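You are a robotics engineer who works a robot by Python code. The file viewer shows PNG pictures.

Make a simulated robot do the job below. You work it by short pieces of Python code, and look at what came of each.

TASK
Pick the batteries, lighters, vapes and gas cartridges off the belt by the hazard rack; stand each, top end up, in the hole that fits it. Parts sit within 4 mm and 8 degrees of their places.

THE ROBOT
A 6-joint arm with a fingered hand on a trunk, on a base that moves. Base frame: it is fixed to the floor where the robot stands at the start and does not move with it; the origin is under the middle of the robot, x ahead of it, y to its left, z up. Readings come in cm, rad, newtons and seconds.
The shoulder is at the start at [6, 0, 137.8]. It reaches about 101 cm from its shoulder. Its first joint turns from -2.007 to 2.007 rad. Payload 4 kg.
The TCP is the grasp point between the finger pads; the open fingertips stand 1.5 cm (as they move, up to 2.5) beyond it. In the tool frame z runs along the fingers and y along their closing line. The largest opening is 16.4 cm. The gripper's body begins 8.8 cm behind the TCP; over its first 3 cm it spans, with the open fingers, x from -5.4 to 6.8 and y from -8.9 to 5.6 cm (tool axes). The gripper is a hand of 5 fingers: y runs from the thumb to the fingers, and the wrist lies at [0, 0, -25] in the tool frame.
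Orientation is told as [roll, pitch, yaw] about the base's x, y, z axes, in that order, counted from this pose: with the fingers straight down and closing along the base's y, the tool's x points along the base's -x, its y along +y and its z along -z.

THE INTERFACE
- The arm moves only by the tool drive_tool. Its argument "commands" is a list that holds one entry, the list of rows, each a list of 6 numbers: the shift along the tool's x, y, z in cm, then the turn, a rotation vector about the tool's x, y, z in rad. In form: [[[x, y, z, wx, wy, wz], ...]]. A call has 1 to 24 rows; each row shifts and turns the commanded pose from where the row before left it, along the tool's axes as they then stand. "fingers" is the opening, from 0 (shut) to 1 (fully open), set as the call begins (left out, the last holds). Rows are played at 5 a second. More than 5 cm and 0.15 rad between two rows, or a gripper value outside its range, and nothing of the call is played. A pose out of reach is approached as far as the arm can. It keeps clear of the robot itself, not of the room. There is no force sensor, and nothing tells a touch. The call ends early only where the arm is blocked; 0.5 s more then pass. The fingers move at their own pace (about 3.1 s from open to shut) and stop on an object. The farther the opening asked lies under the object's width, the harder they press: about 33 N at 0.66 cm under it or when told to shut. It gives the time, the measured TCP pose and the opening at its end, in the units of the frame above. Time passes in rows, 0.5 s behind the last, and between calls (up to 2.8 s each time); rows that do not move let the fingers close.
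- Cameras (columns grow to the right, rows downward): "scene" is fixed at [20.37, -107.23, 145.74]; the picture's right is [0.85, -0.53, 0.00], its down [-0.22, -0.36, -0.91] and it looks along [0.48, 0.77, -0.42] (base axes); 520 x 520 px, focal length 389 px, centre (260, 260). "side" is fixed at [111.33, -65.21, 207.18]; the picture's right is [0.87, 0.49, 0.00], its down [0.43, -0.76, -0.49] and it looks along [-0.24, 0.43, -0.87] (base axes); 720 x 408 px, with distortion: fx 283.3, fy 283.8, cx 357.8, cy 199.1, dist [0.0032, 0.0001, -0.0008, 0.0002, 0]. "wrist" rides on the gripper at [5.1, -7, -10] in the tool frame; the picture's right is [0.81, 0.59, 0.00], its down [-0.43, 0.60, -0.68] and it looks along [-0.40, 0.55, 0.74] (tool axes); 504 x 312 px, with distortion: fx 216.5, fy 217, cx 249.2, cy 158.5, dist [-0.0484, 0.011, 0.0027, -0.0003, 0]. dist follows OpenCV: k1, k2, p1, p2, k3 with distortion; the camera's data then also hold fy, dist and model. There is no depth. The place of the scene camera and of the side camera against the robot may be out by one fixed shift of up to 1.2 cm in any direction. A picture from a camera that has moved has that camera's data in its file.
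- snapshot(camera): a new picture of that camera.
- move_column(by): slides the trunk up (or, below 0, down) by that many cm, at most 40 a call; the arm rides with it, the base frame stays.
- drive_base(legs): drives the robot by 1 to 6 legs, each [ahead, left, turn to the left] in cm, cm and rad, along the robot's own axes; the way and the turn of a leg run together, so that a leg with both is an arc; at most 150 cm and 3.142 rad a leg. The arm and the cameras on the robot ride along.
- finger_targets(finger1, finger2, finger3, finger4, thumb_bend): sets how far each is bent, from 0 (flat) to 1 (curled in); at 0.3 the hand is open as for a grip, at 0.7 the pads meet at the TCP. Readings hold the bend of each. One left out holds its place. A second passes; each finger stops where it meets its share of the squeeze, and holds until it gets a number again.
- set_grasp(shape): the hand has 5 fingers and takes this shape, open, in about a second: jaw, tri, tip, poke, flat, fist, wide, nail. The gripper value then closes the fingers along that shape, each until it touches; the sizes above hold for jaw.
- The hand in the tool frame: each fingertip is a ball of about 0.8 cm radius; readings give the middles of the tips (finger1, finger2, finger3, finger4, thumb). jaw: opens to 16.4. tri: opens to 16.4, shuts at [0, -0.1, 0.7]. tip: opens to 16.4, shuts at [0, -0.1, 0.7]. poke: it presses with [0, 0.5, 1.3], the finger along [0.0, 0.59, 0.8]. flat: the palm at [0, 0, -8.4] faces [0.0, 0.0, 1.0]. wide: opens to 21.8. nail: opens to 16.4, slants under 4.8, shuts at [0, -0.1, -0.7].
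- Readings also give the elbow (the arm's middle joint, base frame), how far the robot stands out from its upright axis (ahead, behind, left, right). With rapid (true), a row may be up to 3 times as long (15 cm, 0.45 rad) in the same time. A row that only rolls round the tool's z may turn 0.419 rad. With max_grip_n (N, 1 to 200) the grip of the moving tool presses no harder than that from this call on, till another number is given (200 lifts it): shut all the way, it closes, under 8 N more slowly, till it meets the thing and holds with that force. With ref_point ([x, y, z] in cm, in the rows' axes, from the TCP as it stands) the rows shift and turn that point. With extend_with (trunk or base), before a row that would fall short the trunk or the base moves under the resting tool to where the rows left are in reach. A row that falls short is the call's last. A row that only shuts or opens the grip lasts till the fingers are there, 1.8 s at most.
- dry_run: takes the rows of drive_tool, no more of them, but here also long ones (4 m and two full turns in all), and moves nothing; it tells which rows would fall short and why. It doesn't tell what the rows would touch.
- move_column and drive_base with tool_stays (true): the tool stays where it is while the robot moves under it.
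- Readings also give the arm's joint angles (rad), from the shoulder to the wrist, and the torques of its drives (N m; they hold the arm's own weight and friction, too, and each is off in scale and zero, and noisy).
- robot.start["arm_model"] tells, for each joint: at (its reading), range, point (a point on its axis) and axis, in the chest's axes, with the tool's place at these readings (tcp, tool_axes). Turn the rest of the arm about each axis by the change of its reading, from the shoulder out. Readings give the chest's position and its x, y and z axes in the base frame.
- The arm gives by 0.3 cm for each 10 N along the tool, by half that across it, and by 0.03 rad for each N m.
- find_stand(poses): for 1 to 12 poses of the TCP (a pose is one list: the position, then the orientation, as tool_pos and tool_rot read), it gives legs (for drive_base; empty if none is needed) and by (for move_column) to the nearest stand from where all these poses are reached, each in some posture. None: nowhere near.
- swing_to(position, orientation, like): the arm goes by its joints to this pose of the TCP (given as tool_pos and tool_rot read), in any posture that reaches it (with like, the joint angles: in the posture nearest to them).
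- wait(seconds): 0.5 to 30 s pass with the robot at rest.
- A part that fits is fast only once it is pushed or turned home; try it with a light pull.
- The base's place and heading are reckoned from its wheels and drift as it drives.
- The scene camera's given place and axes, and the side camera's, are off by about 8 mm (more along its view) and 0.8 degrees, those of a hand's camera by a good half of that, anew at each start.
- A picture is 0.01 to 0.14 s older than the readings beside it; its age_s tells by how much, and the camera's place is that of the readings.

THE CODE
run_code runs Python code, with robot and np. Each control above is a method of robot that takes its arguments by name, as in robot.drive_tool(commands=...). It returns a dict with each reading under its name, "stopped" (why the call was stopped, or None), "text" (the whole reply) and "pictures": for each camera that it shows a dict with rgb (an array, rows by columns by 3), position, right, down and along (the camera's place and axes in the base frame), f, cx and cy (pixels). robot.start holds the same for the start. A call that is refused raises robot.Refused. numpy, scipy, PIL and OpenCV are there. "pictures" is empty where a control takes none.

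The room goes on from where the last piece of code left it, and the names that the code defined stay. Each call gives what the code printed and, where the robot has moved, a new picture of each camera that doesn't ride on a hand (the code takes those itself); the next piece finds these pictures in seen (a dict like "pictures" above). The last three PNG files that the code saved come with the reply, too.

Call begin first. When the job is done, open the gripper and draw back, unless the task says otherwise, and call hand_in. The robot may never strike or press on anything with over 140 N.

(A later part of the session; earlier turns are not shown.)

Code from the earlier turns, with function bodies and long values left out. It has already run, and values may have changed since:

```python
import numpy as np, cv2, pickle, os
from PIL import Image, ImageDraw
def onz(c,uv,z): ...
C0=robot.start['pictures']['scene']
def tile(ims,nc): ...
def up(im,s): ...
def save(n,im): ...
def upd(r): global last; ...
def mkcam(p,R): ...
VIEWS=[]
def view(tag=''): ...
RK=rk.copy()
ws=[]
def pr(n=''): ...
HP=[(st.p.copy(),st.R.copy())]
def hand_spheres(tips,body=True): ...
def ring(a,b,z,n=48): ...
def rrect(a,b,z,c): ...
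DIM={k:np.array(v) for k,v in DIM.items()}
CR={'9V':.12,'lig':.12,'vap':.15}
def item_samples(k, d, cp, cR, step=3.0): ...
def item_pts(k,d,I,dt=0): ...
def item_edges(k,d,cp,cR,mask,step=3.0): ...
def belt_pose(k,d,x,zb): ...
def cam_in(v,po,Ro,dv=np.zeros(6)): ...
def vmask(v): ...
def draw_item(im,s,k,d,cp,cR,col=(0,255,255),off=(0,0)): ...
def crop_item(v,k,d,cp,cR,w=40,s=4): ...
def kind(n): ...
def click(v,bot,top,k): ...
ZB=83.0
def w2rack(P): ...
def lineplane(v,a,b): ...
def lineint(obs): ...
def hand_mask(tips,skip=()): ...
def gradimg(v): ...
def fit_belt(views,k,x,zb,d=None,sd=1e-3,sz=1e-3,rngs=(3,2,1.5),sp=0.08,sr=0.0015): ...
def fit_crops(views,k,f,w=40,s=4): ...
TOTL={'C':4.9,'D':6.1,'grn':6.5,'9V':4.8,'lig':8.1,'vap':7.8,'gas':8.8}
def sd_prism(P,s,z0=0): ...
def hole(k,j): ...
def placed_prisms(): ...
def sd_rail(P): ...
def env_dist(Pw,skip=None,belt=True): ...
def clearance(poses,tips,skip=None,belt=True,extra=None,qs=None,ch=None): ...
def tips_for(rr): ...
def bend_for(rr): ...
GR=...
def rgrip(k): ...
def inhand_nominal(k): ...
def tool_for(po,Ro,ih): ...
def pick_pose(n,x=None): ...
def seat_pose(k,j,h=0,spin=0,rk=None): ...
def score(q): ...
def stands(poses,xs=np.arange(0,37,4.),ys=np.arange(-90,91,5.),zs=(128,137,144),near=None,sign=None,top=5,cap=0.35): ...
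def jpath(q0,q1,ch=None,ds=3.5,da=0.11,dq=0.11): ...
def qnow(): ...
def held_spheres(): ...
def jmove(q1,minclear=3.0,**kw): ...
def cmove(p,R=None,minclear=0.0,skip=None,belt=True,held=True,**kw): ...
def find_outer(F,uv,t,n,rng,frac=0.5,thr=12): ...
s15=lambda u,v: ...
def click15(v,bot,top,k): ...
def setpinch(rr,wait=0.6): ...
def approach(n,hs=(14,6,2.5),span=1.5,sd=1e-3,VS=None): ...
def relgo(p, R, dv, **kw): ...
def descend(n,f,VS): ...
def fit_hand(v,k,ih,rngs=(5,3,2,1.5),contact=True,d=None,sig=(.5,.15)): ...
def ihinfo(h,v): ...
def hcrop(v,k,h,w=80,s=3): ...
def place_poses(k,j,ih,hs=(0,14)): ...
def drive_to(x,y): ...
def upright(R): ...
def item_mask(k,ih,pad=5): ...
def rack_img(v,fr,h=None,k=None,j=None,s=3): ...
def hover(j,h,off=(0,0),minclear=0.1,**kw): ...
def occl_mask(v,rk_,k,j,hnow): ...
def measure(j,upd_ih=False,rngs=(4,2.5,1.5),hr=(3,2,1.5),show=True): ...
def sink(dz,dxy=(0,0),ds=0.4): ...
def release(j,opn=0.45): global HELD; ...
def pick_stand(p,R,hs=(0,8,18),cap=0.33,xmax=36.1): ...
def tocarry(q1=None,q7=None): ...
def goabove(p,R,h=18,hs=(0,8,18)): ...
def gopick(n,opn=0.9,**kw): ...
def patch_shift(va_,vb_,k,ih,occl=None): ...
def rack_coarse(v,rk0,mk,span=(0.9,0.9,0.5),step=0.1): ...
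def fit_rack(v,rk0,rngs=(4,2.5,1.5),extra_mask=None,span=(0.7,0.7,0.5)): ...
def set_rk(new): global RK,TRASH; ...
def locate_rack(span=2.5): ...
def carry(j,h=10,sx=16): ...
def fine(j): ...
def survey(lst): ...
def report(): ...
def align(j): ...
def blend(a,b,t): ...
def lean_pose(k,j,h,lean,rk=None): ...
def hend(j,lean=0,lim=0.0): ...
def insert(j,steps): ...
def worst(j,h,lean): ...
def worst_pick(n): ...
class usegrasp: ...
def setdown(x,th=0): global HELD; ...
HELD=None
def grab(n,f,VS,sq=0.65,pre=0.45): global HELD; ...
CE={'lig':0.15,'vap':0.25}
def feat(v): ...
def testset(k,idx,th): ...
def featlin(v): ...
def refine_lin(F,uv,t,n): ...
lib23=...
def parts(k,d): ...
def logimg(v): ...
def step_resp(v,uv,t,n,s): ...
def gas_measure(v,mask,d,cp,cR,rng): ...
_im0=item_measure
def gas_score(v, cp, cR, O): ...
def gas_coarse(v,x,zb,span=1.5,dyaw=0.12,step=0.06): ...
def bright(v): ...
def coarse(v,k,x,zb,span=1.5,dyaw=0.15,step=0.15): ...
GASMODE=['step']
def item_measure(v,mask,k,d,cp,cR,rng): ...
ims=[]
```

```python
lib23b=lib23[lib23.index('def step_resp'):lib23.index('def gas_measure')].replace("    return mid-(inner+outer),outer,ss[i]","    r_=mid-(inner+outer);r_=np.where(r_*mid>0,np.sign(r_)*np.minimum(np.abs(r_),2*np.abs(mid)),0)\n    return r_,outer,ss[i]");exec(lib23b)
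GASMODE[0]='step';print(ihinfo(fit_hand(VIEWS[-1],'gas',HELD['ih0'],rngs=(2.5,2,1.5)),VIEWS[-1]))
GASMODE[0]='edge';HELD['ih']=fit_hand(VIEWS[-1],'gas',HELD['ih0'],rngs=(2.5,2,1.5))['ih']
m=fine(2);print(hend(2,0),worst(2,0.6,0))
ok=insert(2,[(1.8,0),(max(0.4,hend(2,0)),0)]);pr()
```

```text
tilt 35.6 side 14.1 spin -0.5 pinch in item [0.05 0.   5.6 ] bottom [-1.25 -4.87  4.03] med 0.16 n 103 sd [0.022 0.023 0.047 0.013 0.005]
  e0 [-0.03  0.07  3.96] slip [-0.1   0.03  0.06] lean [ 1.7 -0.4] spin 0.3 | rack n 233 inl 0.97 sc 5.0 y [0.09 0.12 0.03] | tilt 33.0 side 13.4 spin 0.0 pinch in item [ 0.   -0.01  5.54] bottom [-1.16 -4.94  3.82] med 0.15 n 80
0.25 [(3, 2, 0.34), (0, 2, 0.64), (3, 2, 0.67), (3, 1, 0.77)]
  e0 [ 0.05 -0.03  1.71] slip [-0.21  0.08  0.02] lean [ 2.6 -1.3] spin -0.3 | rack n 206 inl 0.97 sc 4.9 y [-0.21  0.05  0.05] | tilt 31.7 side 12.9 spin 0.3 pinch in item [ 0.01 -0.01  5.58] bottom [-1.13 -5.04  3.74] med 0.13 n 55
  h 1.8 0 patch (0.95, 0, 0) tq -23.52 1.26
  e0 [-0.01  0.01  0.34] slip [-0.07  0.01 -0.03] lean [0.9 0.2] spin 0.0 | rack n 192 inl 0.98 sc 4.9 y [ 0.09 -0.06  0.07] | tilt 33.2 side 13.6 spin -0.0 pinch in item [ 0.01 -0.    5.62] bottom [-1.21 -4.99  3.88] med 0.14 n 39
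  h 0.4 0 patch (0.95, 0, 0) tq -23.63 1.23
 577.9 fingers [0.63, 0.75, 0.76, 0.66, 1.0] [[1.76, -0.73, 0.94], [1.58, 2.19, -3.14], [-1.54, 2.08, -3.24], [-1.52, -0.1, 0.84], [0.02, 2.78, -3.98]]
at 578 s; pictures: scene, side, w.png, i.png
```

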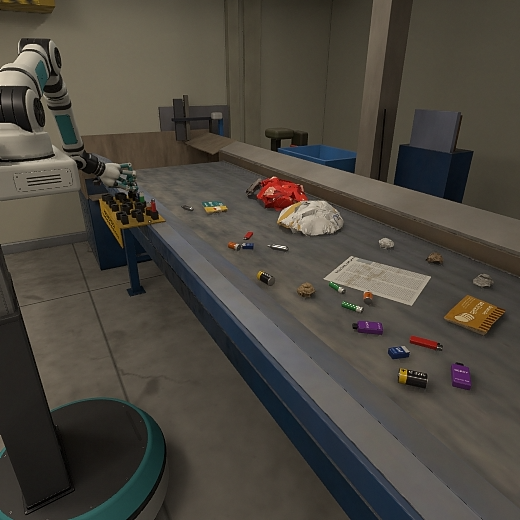

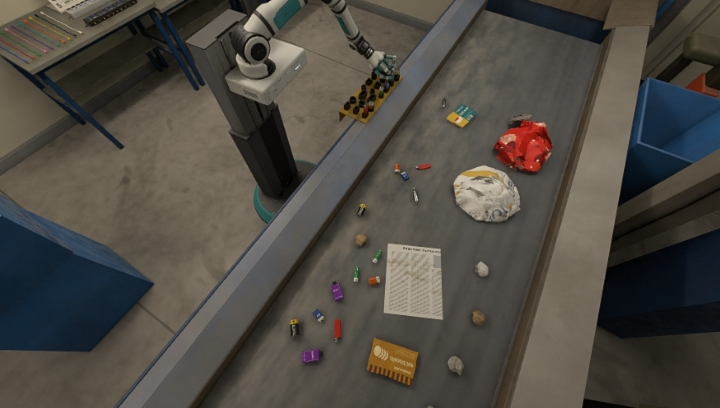

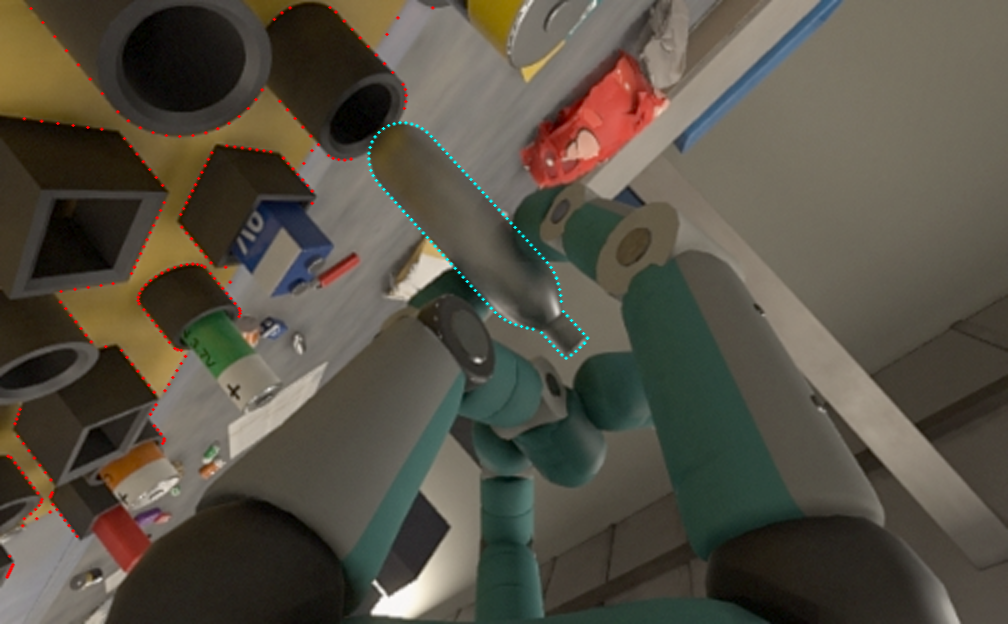

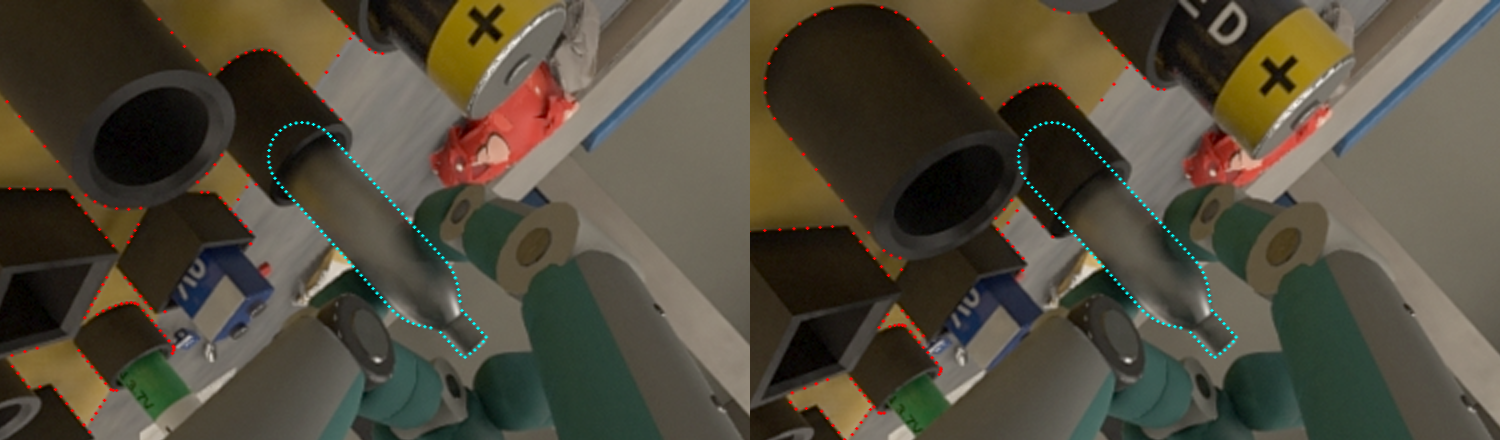

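```python
release(2,0.3);GASMODE[0]='step'
GR['vap']=(29,5.3,0.3)
f,VS=gopick('vap1',sd=0.06);print(worst_pick('vap1'))
Image.open('r.png').save('r.png')
```

```text
open 579.4 fingers [0.62, 0.75, 0.76, 0.62, 1.0] [[2.3, -0.65, 0.78], [1.58, 2.19, -3.14], [-1.54, 2.08, -3.24], [-2.3, -0.72, 0.71], [0.02, 2.78, -3.98]]
vap1 {'rail': 7.69, 'plate': 65.52, 'belt': 0.4, 'trash': 10.57, 'item': 2.35}
 stand [ 12.   -48.   137.77   0.  ] 0.33 [-0.135  1.496  0.     1.019 -0.958  0.477 -1.422]
 h 14 x [ 90.95  -50.351] 137.1 zb 83.0 d [1.818 0.817 6.408] med 0.18 [34] dv [ 0.    -0.    -0.001]
 h 6 x [ 90.953 -50.471] 137.1 zb 83.07 d [1.813 0.843 6.485] med 0.2 [36, 62] dv [ 0.009  0.061 -0.028]
 h 2.5 x [ 90.928 -50.418] 137.1 zb 83.08 d [1.811 0.848 6.491] med 0.22 [38, 61, 64] dv [ 0.008 -0.068 -0.017]
{'belt': [(0, 3, 0.39), (3, 3, 0.39)]}
at 605 s; pictures: scene, side, c.png, w.png, r.png
```

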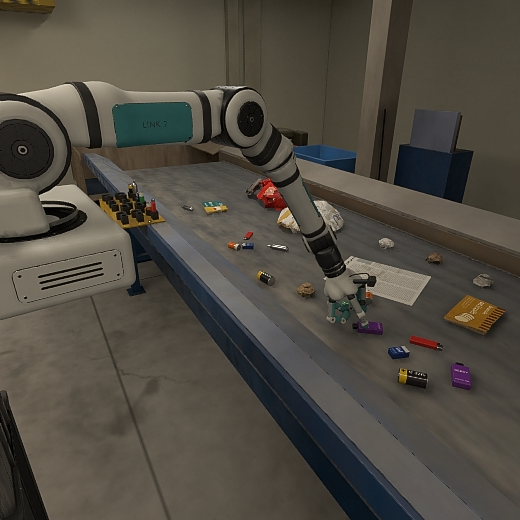

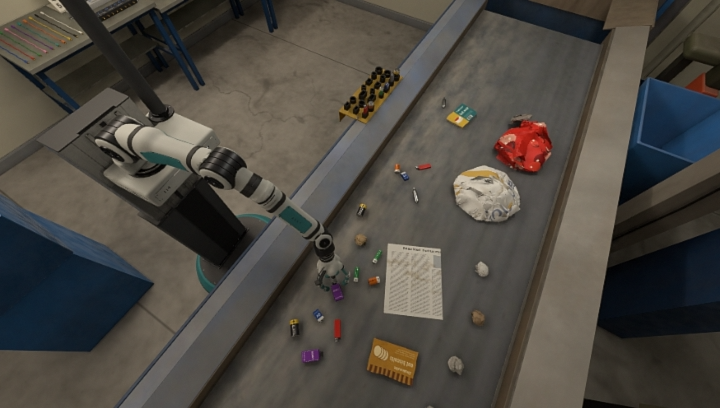

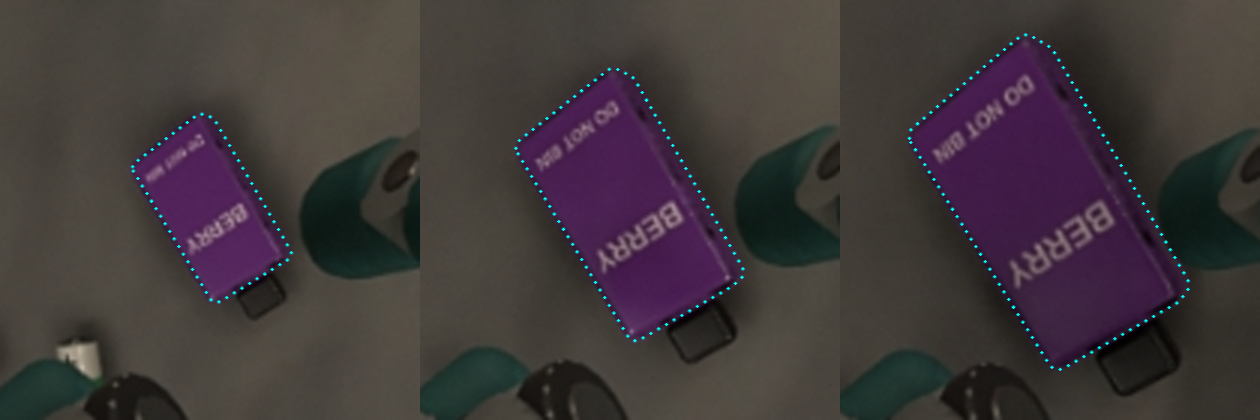

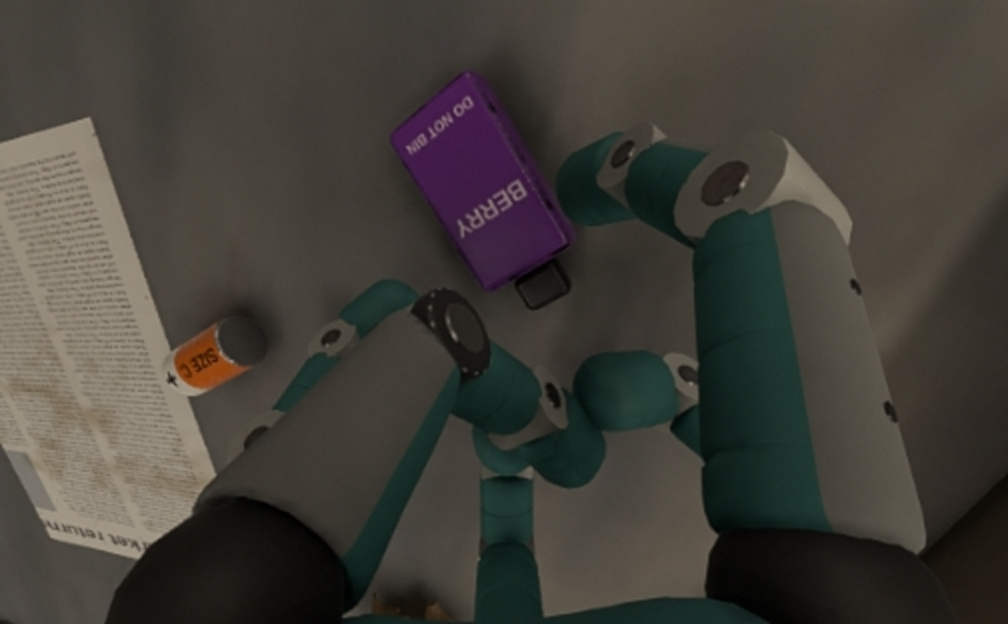

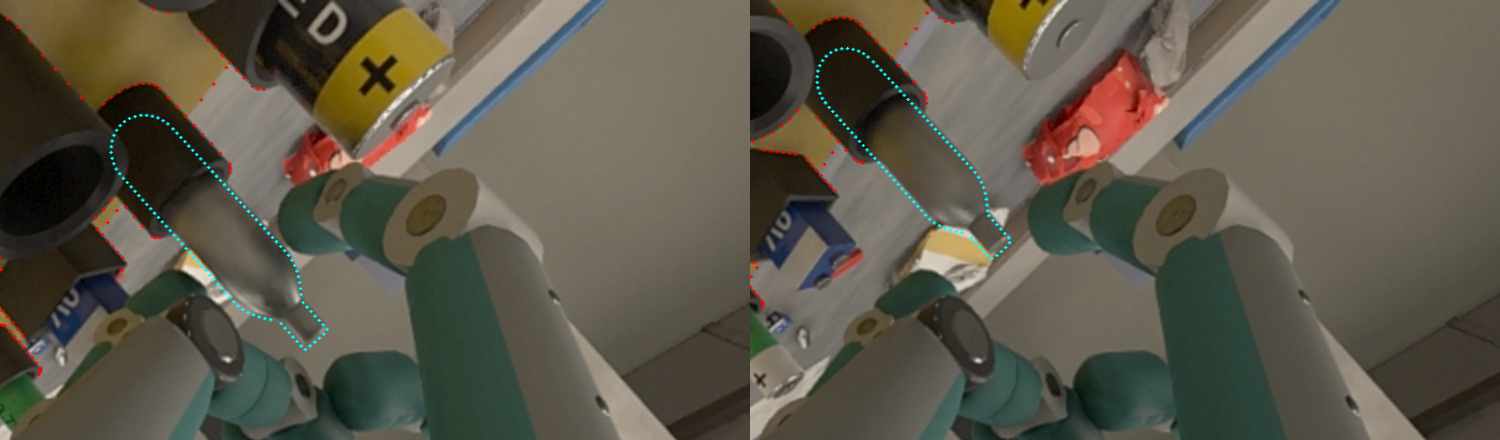

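```python
best=None
for c in (.2,.25,.3,.35,.4):
    CR['vap']=c;CE['vap']=c;ff=fit_belt(VS,'vap',f['x'],ZB,d=np.array([1.83,.85,6.5]),sd=0.06,sz=0.04);print(c,ff['d'],ff['zb'].round(2),ff['med'].round(3))
    if best is None or ff['med']<best[1]['med']: best=(c,ff)
CR['vap']=CE['vap']=best[0];f=best[1];DIM['vap']=f['d'].copy();TOTL['vap']=7.8
h=grab('vap1',f,VS,sq=0.55)
carry(1);m=align(1);print([ (l,hend(1,l),worst(1,0.6,l)) for l in (0,3)])
```

```text
0.2 [1.805 0.854 6.515] 83.0 0.22
0.25 [1.816 0.859 6.53 ] 83.0 0.204
0.3 [1.83  0.867 6.54 ] 83.0 0.213
0.35 [1.842 0.875 6.553] 83.01 0.186
0.4 [1.853 0.879 6.575] 83.01 0.213
  err [ 0.    0.   -0.69] x -0.0 zb 83.0
  err [0.02 0.02 0.22] x -0.03 zb 82.99
  err [ 0.12 -0.04 -0.05] x -0.06 zb 82.99
  shut 0.54 [0.61, 0.75, 0.76, 0.61, 1.0] [ 2.39 -0.72  0.79] [-2.37 -0.68  0.8 ]
  tilt 29.8 side 0.5 spin 0.5 pinch in item [-0.03  0.25  5.42] bottom [-0.01 -5.28  3.7 ] med 0.14 n 79
  tilt 32.9 side 0.6 spin 0.5 pinch in item [-0.06  0.11  5.34] bottom [ 0.01 -5.13  3.79] med 0.21 n 78 [ 2.39 -0.72  0.79] [-2.37 -0.68  0.8 ]
  rack at [ 0.275 -0.504  0.018  0.    -0.001 -0.007] n 395 inl 0.95 sc 5.0
 carry {'rail': 13.28, 'plate': 12.78, 'belt': 93.0, 'sleeve': 9.9, 'placed': 8.24, 'trash': 48.99, 'item': 42.7} [-1.267  0.794  0.     1.662 -1.344  0.988  2.337]
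  tilt 31.6 side 0.6 spin 0.0 pinch in item [-0.06  0.12  5.34] bottom [ 0.02 -5.19  3.69] med 0.17 n 75 sd [0.021 0.02  0.053 0.019 0.008] (0.83, 0, 0)
  e0 [-0.14  0.07  5.93] slip [-0.14  0.04  0.03] lean [ 2.  -0.2] spin 0.9 | rack n 136 inl 0.98 sc 4.9 y [ 0.18 -0.2   0.13] | tilt 30.6 side 0.2 spin -0.3 pinch in item [-0.06  0.13  5.31] bottom [ 0.05 -5.2   3.61] med 0.10 n 76
  e0 [0.1  0.15 3.87] slip [-0.06  0.01 -0.01] lean [0.2 0.1] spin 0.0 | rack n 113 inl 0.96 sc 4.9 y [-0.16  0.09 -0.06] | tilt 31.2 side 0.4 spin -0.1 pinch in item [-0.06  0.11  5.33] bottom [ 0.04 -5.21  3.65] med 0.17 n 75
  e0 [-0.11 -0.02  3.85] slip [-0.1   0.03 -0.01] lean [ 1.4 -0.4] spin -0.7 | rack n 117 inl 0.97 sc 4.8 y [-0.08 -0.13 -0.03] | tilt 30.4 side 0.0 spin 0.6 pinch in item [-0.05  0.14  5.34] bottom [ 0.06 -5.23  3.62] med 0.17 n 77
  e0 [-0.02 -0.03  3.93] slip [-0.08  0.02  0.01] lean [ 0.7 -0.2] spin 0.5 | rack n 118 inl 0.97 sc 4.9 y [ 0.07 -0.01 -0.02] | tilt 31.1 side 0.3 spin -0.6 pinch in item [-0.06  0.1   5.32] bottom [ 0.05 -5.21  3.63] med 0.15 n 75
[(0, np.float64(0.25), [(3, 3, 1.8), (0, 3, 1.82), (3, 2, 1.94), (0, 2, 1.95)]), (3, np.float64(0.25), [(3, 3, 1.81), (0, 3, 1.83), (3, 2, 1.97), (0, 2, 1.98)])]
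at 637 s; pictures: scene, side, g.png, w.png, a.png
```

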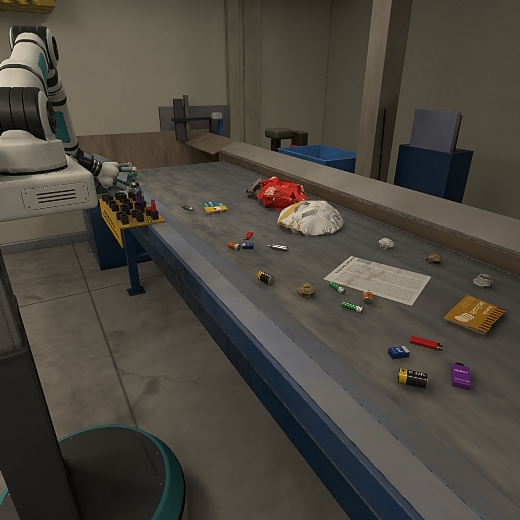

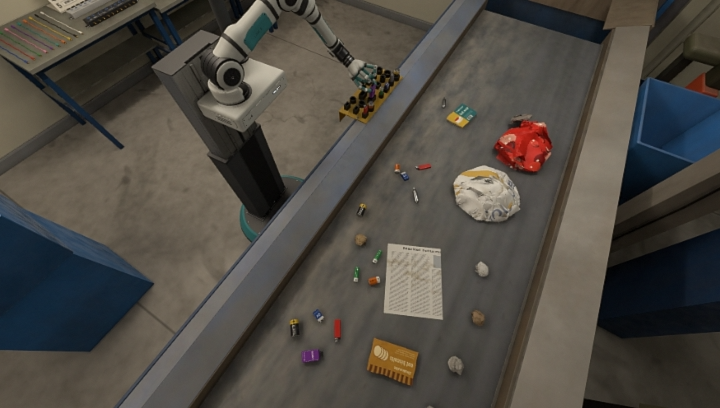

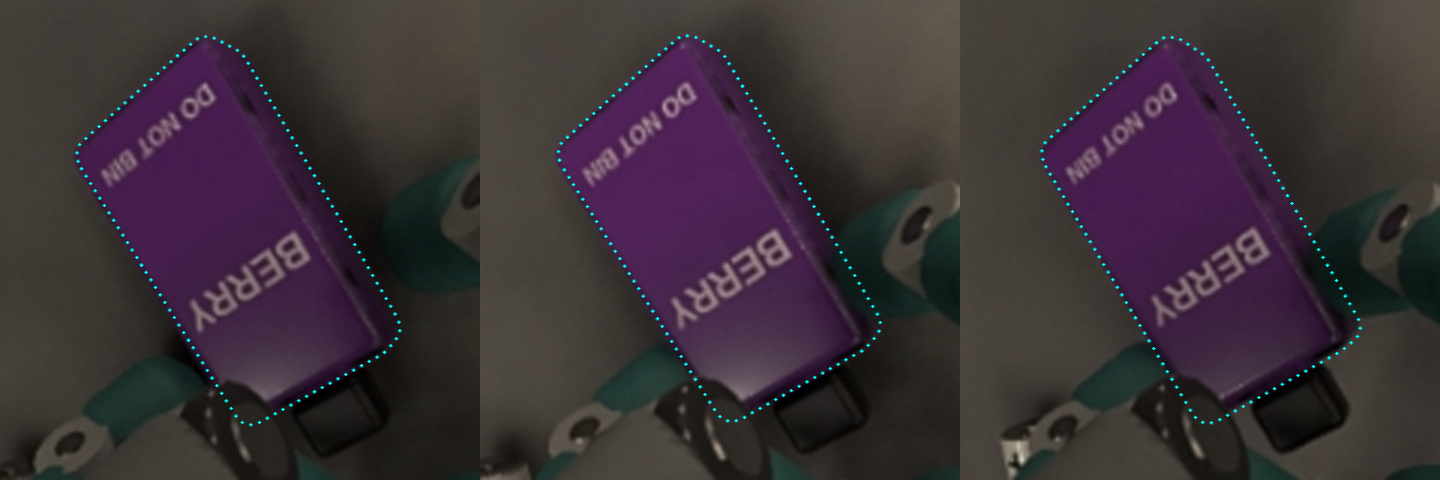

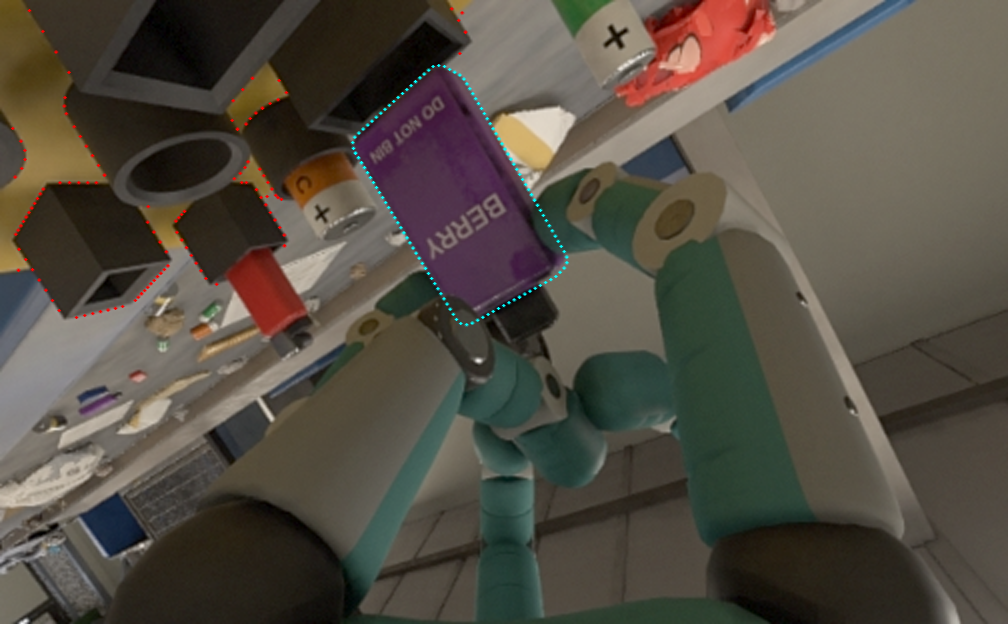

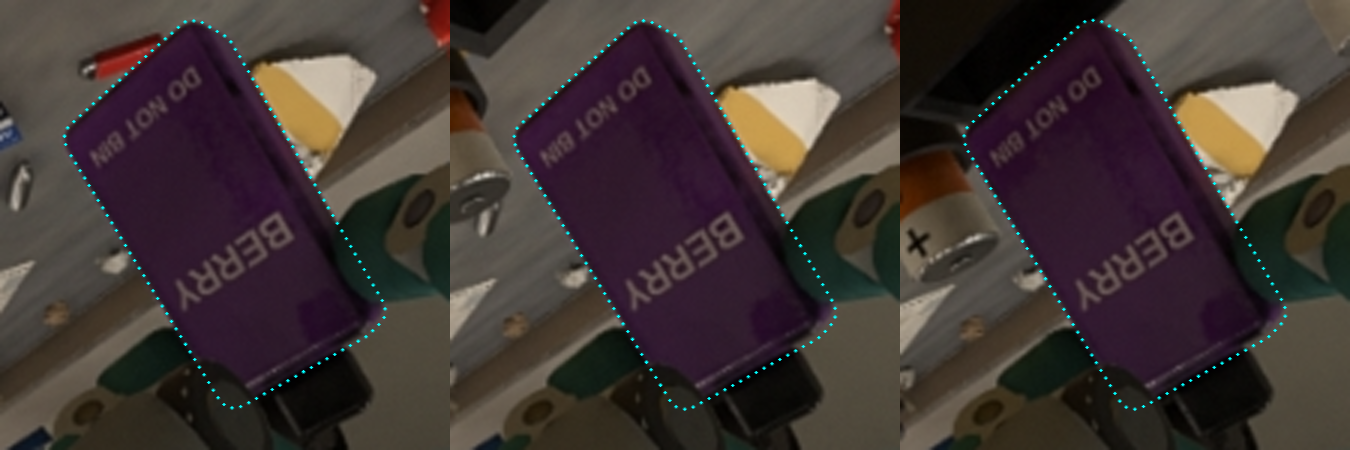

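```python
ok=insert(1,[(2.45,0),(0.35,0)])
if ok: release(1)
report()
```

```text
e0 [ 0.09 -0.07  2.39] slip [-0.41  0.16 -0.01] lean [ 4.9 -1.6] spin -0.4 | rack n 107 inl 0.97 sc 4.6 y [0.13 0.11 0.17] | tilt 26.7 side -1.2 spin 0.6 pinch in item [-0.1   0.09  5.43] bottom [ 0.19 -5.39  3.35] med 0.11 n 48
  h 2.45 0 patch (0.94, 1, 1) tq -23.5 1.29
  e0 [-0.02  0.08  0.5 ] slip [-0.22  0.06 -0.01] lean [ 2.8 -0.5] spin -0.5 | rack n 114 inl 0.92 sc 4.9 y [-0.09 -0.04 -0.14] | tilt 28.7 side -0.2 spin 0.3 pinch in item [-0.09  0.08  5.42] bottom [ 0.09 -5.3   3.51] med 0.15 n 28
  h 0.35 0 patch (0.95, 1, 1) tq -23.85 1.25
open 642.8 fingers [0.58, 0.75, 0.76, 0.58, 1.0] [[3.18, -1.03, 0.65], [1.58, 2.19, -3.14], [-1.54, 2.08, -3.24], [-3.01, -1.04, 0.6], [0.02, 2.78, -3.98]]
C1 [88.5 19. ] -70.0 {'belt': 0.52, 'item': -0.63} (array([26., -8.]), np.float64(0.36))
lig2 [100.6  27.3] -139.0 {'belt': 0.31, 'item': 0.32} (array([22., 28.]), np.float64(0.33))
9V1 [93.7 16.8] 143.0 {'belt': 0.4, 'item': -0.71} (array([20., -4.]), np.float64(0.35))
gas3 [102.2   8.3] 122.0 {'belt': 0.54, 'item': 0.22} (array([30., -4.]), np.float64(0.35))
D2 [ 82.7 -11.8] 95.0 {'belt': 0.8} (array([16., -8.]), np.float64(0.52))
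grn3 [ 94.3 -40.5] -71.0 {'belt': 0.37, 'item': -0.11} (array([ 36., -28.]), np.float64(0.39))
C3 [102.2 -39.5] 41.0 {'belt': 0.52} None
lig3 [ 97.2 -63. ] -61.0 {'belt': 0.31, 'item': 0.75} (array([ 36., -60.]), np.float64(0.36))
grn2 [ 98.9 -28.8] -95.0 {'belt': 0.37, 'item': -0.99} (array([ 36., -16.]), np.float64(0.44))
9V3 [ 88. -62.] -23.0 {'belt': 0.4, 'item': -0.64} (array([ 36., -60.]), np.float64(0.35))
vap2 [ 92.4 -75.6] 34.0 {'belt': 0.44, 'item': -0.09} (array([ 36., -60.]), np.float64(0.35))
D3 [ 82.1 -70.1] 126.0 {'belt': 0.8} (array([ 16., -64.]), np.float64(0.33))
gas1 [93.9 77.5] 98.0 {'belt': 0.54} (array([36., 52.]), np.float64(0.34))
at 646 s; pictures: scene, side, i.png, r.png
```

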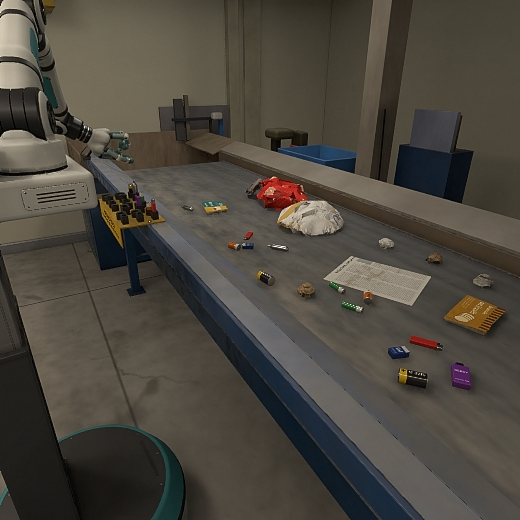

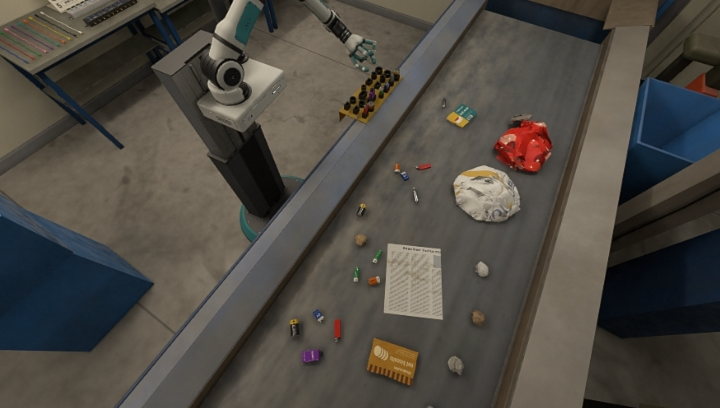

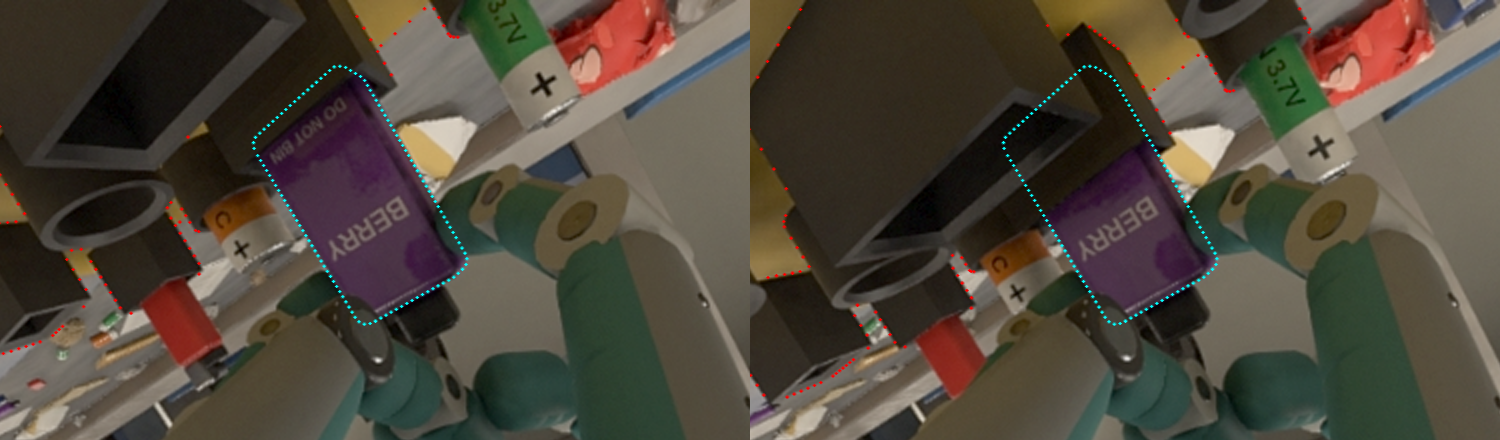

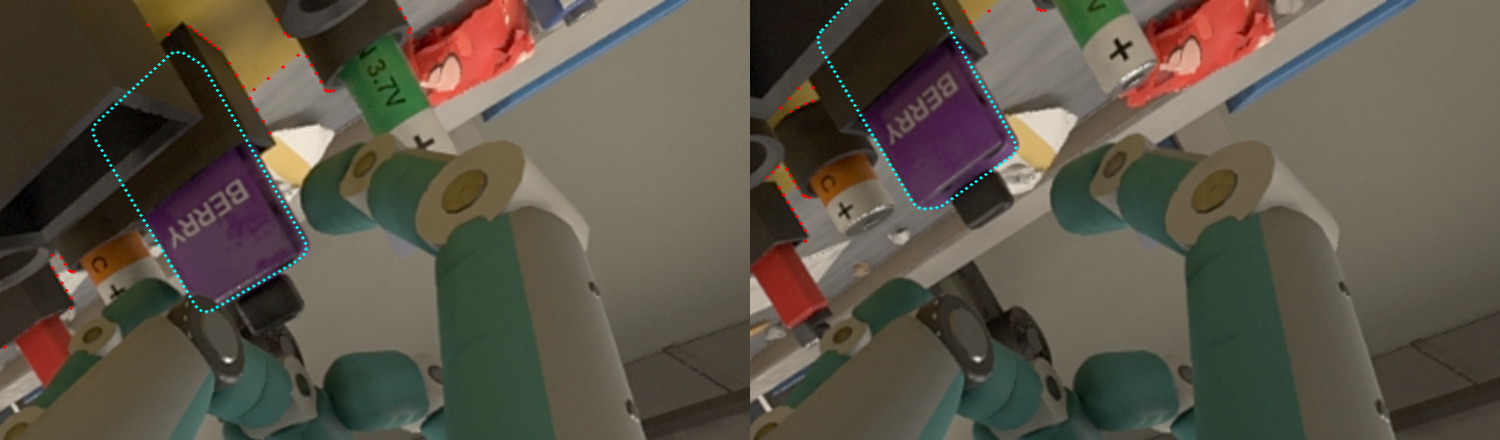

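```python
print('right leg',onz(mkcam(*HP[0]),(245,68),0))
lib24 = r'''
SQ={'D':0.6,'C':0.5,'9V':0.5,'vap':0.55,'grn':0.38,'lig':0.4,'gas':0.4}
PRE={'lig':0.3}
def plan_insert(j):
    k=HELD['k'];top=hole(k,j)[5];opts=[(hend(j,l,0.05),l) for l in (0,2,4,5.5)]
    h,l=min(opts,key=lambda o:max(o[0],0.35)+0.1*o[1]);h=max(h,0.35);print('  insert plan',opts,(h,l),worst(j,h,l))
    assert h<top-1.1,'too shallow'
    h1=top-(1.4 if k=='gas' else 0.65)
    return [(h1,min(l,3)),(h,l)] if h<h1-0.3 else [(h,l)]
def keep(*names):
    for a in names: Image.open(a).save(a)
def pick(n):
    k=kind(n);GASMODE[0]='step';f,VS=gopick(n,span=2.5);w=worst_pick(n);print(' ',w)
    assert all(v[0][2]>0.1 for a,v in w.items()),'tight'
    return grab(n,f,VS,sq=SQ[k],pre=PRE.get(k,0.45))
def place(j):
    carry(j);GASMODE[0]='edge';m=align(j)
    assert np.abs(m['e0'][:2]).max()<0.17 and np.abs(m['mv'][:2]).max()<0.25,'not aligned'
    ok=insert(j,plan_insert(j));keep('g.png','a.png','i.png');return ok
'''
exec(lib24)
pick('D2');ok=place(1)
```

```text
right leg [ 65.101 -79.054   0.   ]
D2 {'rail': 2.23, 'plate': 25.34, 'belt': 0.8, 'sleeve': 27.74, 'placed': 27.94, 'trash': 11.72, 'item': 15.97}
 stand [ 16.    -8.   137.78   0.  ] 0.52 [-0.202  1.457  0.     1.115 -0.806  0.819 -0.824]
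 h 14 x [ 82.8   -11.831] 95.3 zb 82.92 d [1.645 1.645 5.71 ] med 0.09 [49] dv [-0.     0.     0.023]
 h 6 x [ 82.751 -11.819] 95.1 zb 82.94 d [1.645 1.645 5.71 ] med 0.16 [49, 61] dv [ 0.035 -0.003  0.005]
 h 2.5 x [ 82.715 -11.796] 95.0 zb 82.96 d [1.645 1.645 5.71 ] med 0.18 [49, 61, 77] dv [ 0.053 -0.032 -0.003]
  {'belt': [(1, 2, 0.8), (2, 2, 0.8)]}
  err [ 0.03 -0.03 -0.46] x -0.02 zb 82.95
  err [ 0.01  0.04 -0.09] x -0.02 zb 82.97
  shut 0.52 [0.63, 0.75, 0.76, 0.63, 1.0] [ 2.21 -0.57  0.86] [-2.12 -0.6   0.87]
  tilt 30.8 side -0.2 spin 0.1 pinch in item [0.08 0.01 4.59] bottom [-0.02 -4.52  3.23] med 0.23 n 76
  tilt 39.2 side 0.3 spin 0.1 pinch in item [-0.02  0.02  4.5 ] bottom [ 0.05 -4.    3.65] med 0.16 n 70 [ 2.21 -0.54  0.79] [-2.1  -0.51  0.78]
  rack at [ 0.238  0.23   0.026  0.    -0.001 -0.002] n 609 inl 0.97 sc 4.9
 carry {'rail': 13.6, 'plate': 12.88, 'belt': 93.0, 'sleeve': 10.73, 'placed': 7.51, 'trash': 44.26, 'item': 42.41} [-1.257  0.771  0.     1.66  -1.227  0.918  2.236]
  tilt 43.9 side 0.5 spin 0.1 pinch in item [-0.02 -0.02  4.6 ] bottom [ 0.03 -3.85  3.96] med 0.13 n 70 sd [0.029 0.03  0.065 0.017 0.01 ] (0.74, 0, -2)
  e0 [-0.03 -0.04  5.07] slip [-0.17  0.08  0.09] lean [ 1.8 -0. ] spin -0.4 | rack n 327 inl 0.96 sc 4.9 y [ 0.17 -0.14 -0.03] | tilt 42.0 side 0.4 spin 0.1 pinch in item [-0.09 -0.04  4.51] bottom [ 0.11 -3.91  3.77] med 0.25 n 71
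  e0 [0.01 0.02 3.06] slip [-0.18  0.07  0.09] lean [ 2.4 -1.1] spin 0.0 | rack n 291 inl 0.93 sc 4.9 y [-0.08  0.01  0.01] | tilt 41.2 side -0.3 spin 0.1 pinch in item [-0.06 -0.05  4.49] bottom [ 0.13 -3.93  3.71] med 0.19 n 70
  insert plan [(np.float64(0.25), 0), (np.float64(0.25), 2), (np.float64(0.25), 4), (np.float64(0.25), 5.5)] (0.35, 0) [(3, 2, 1.05), (3, 2, 1.08), (3, 2, 1.11), (3, 3, 1.3)]
  e0 [-0.02 -0.03  1.72] slip [-0.16  0.07  0.11] lean [ 2.2 -1.1] spin 0.0 | rack n 243 inl 0.91 sc 4.9 y [-0.02  0.13  0.05] | tilt 41.1 side -0.7 spin 0.1 pinch in item [-0.03 -0.02  4.47] bottom [ 0.13 -3.9   3.7 ] med 0.31 n 36
  h 1.74 0 patch (0.98, 0, 0) tq -24.1 1.14
  e0 [-0.11  0.03  0.33] slip [-0.2   0.12  0.2 ] lean [ 2.8 -2.1] spin -0.0 | rack n 181 inl 0.88 sc 4.9 y [-0.15  0.01 -0.09] | tilt 40.4 side -1.7 spin 0.1 pinch in item [ 0.   -0.01  4.38] bottom [ 0.18 -3.86  3.62] med 0.35 n 19
  h 0.35 0 patch (0.98, 0, 0) tq -24.2 1.14
at 693 s; pictures: scene, side, g.png, a.png, i.png
```

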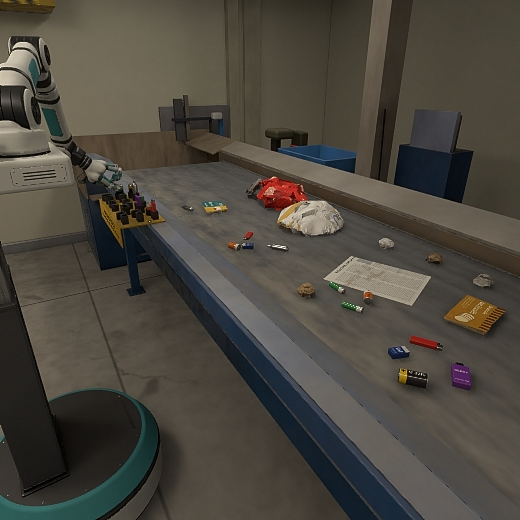

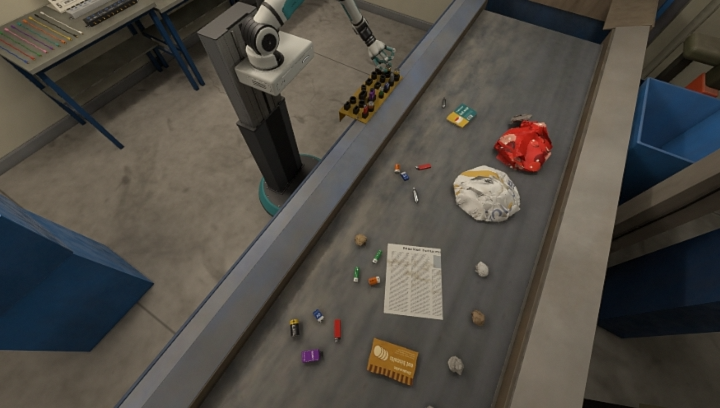

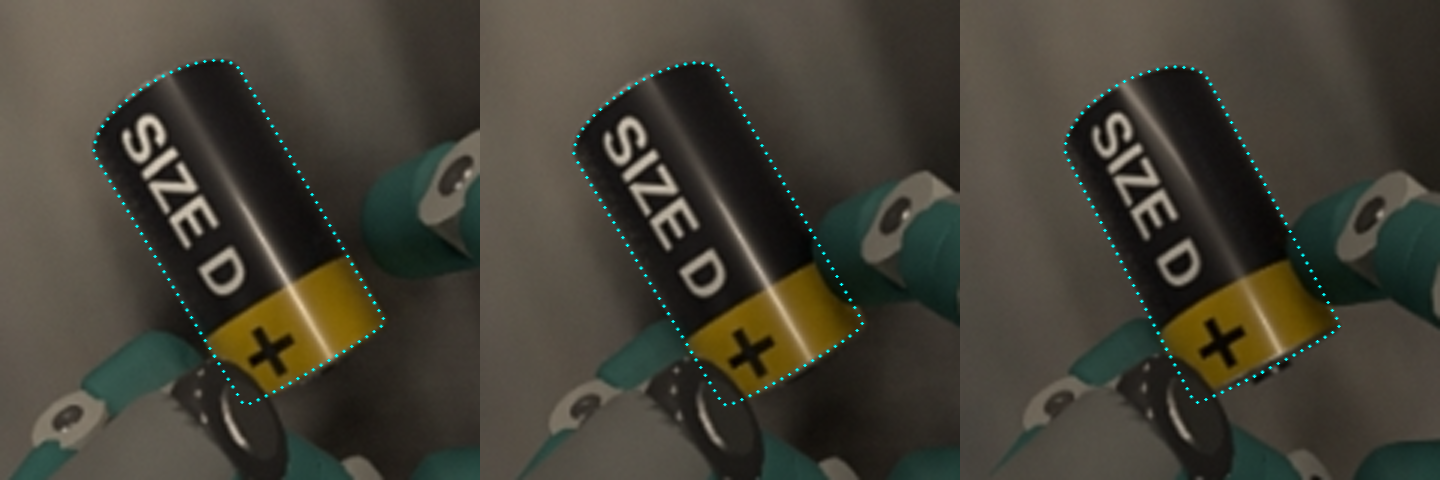

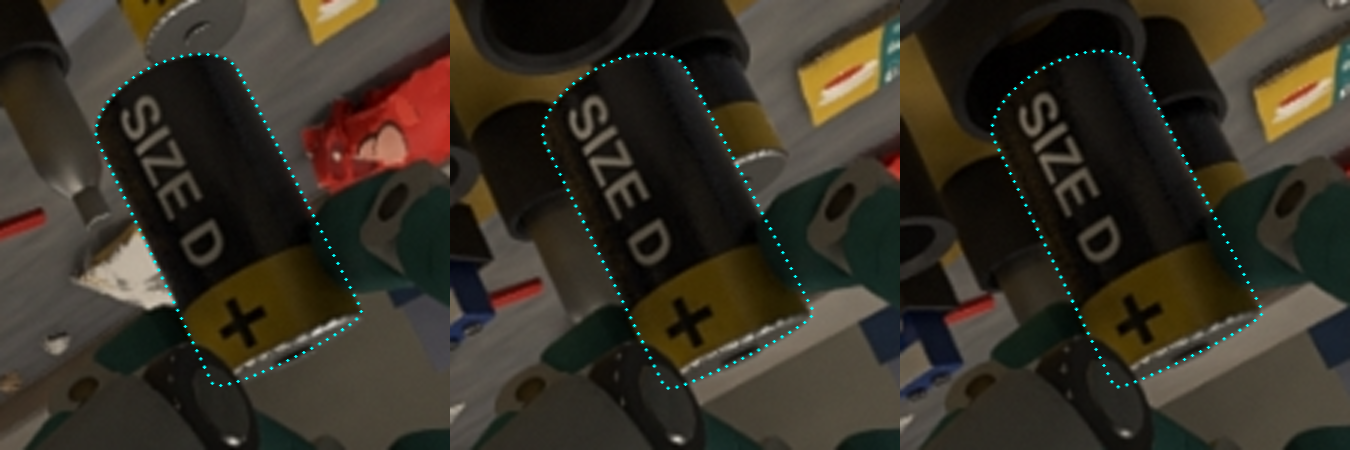

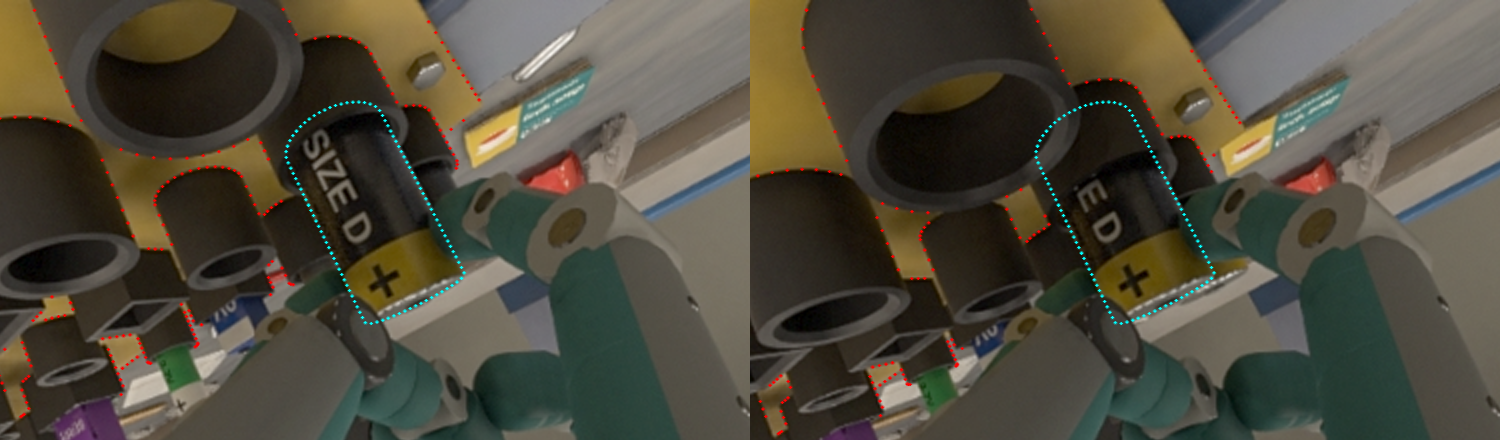

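```python
release(1)
cl=mkcam(*HP[0]);im=up(bright(dict(rgb=ws[4]))['rgb'][30:110,205:285],10);save('c.png',im)
print('left foot',onz(C0,[(127,289),(146,287),(129,295),(146,292)],0))
for uv in [(246,59),(250,61),(241,77),(245,79)]: print(uv,onz(cl,uv,0))
print(RK)
```

```text
open 694.0 fingers [0.59, 0.75, 0.76, 0.59, 1.0] [[2.87, -0.91, 0.73], [1.58, 2.19, -3.14], [-1.54, 2.08, -3.24], [-2.89, -0.84, 0.7], [0.02, 2.78, -3.98]]
left foot [[ 71.563 168.669   0.   ]
 [ 84.909 164.116   0.   ]
 [ 70.41  158.593   0.   ]
 [ 82.55  156.374   0.   ]]
(246, 59) [ 63.705 -73.712   0.   ]
(250, 61) [ 66.405 -73.923   0.   ]
(241, 77) [ 64.785 -85.392   0.   ]
(245, 79) [ 67.642 -85.686   0.   ]
[57.907 51.577 96.744  0.001  0.002 -0.077]
at 697 s; pictures: scene, side, r.png, c.png
```

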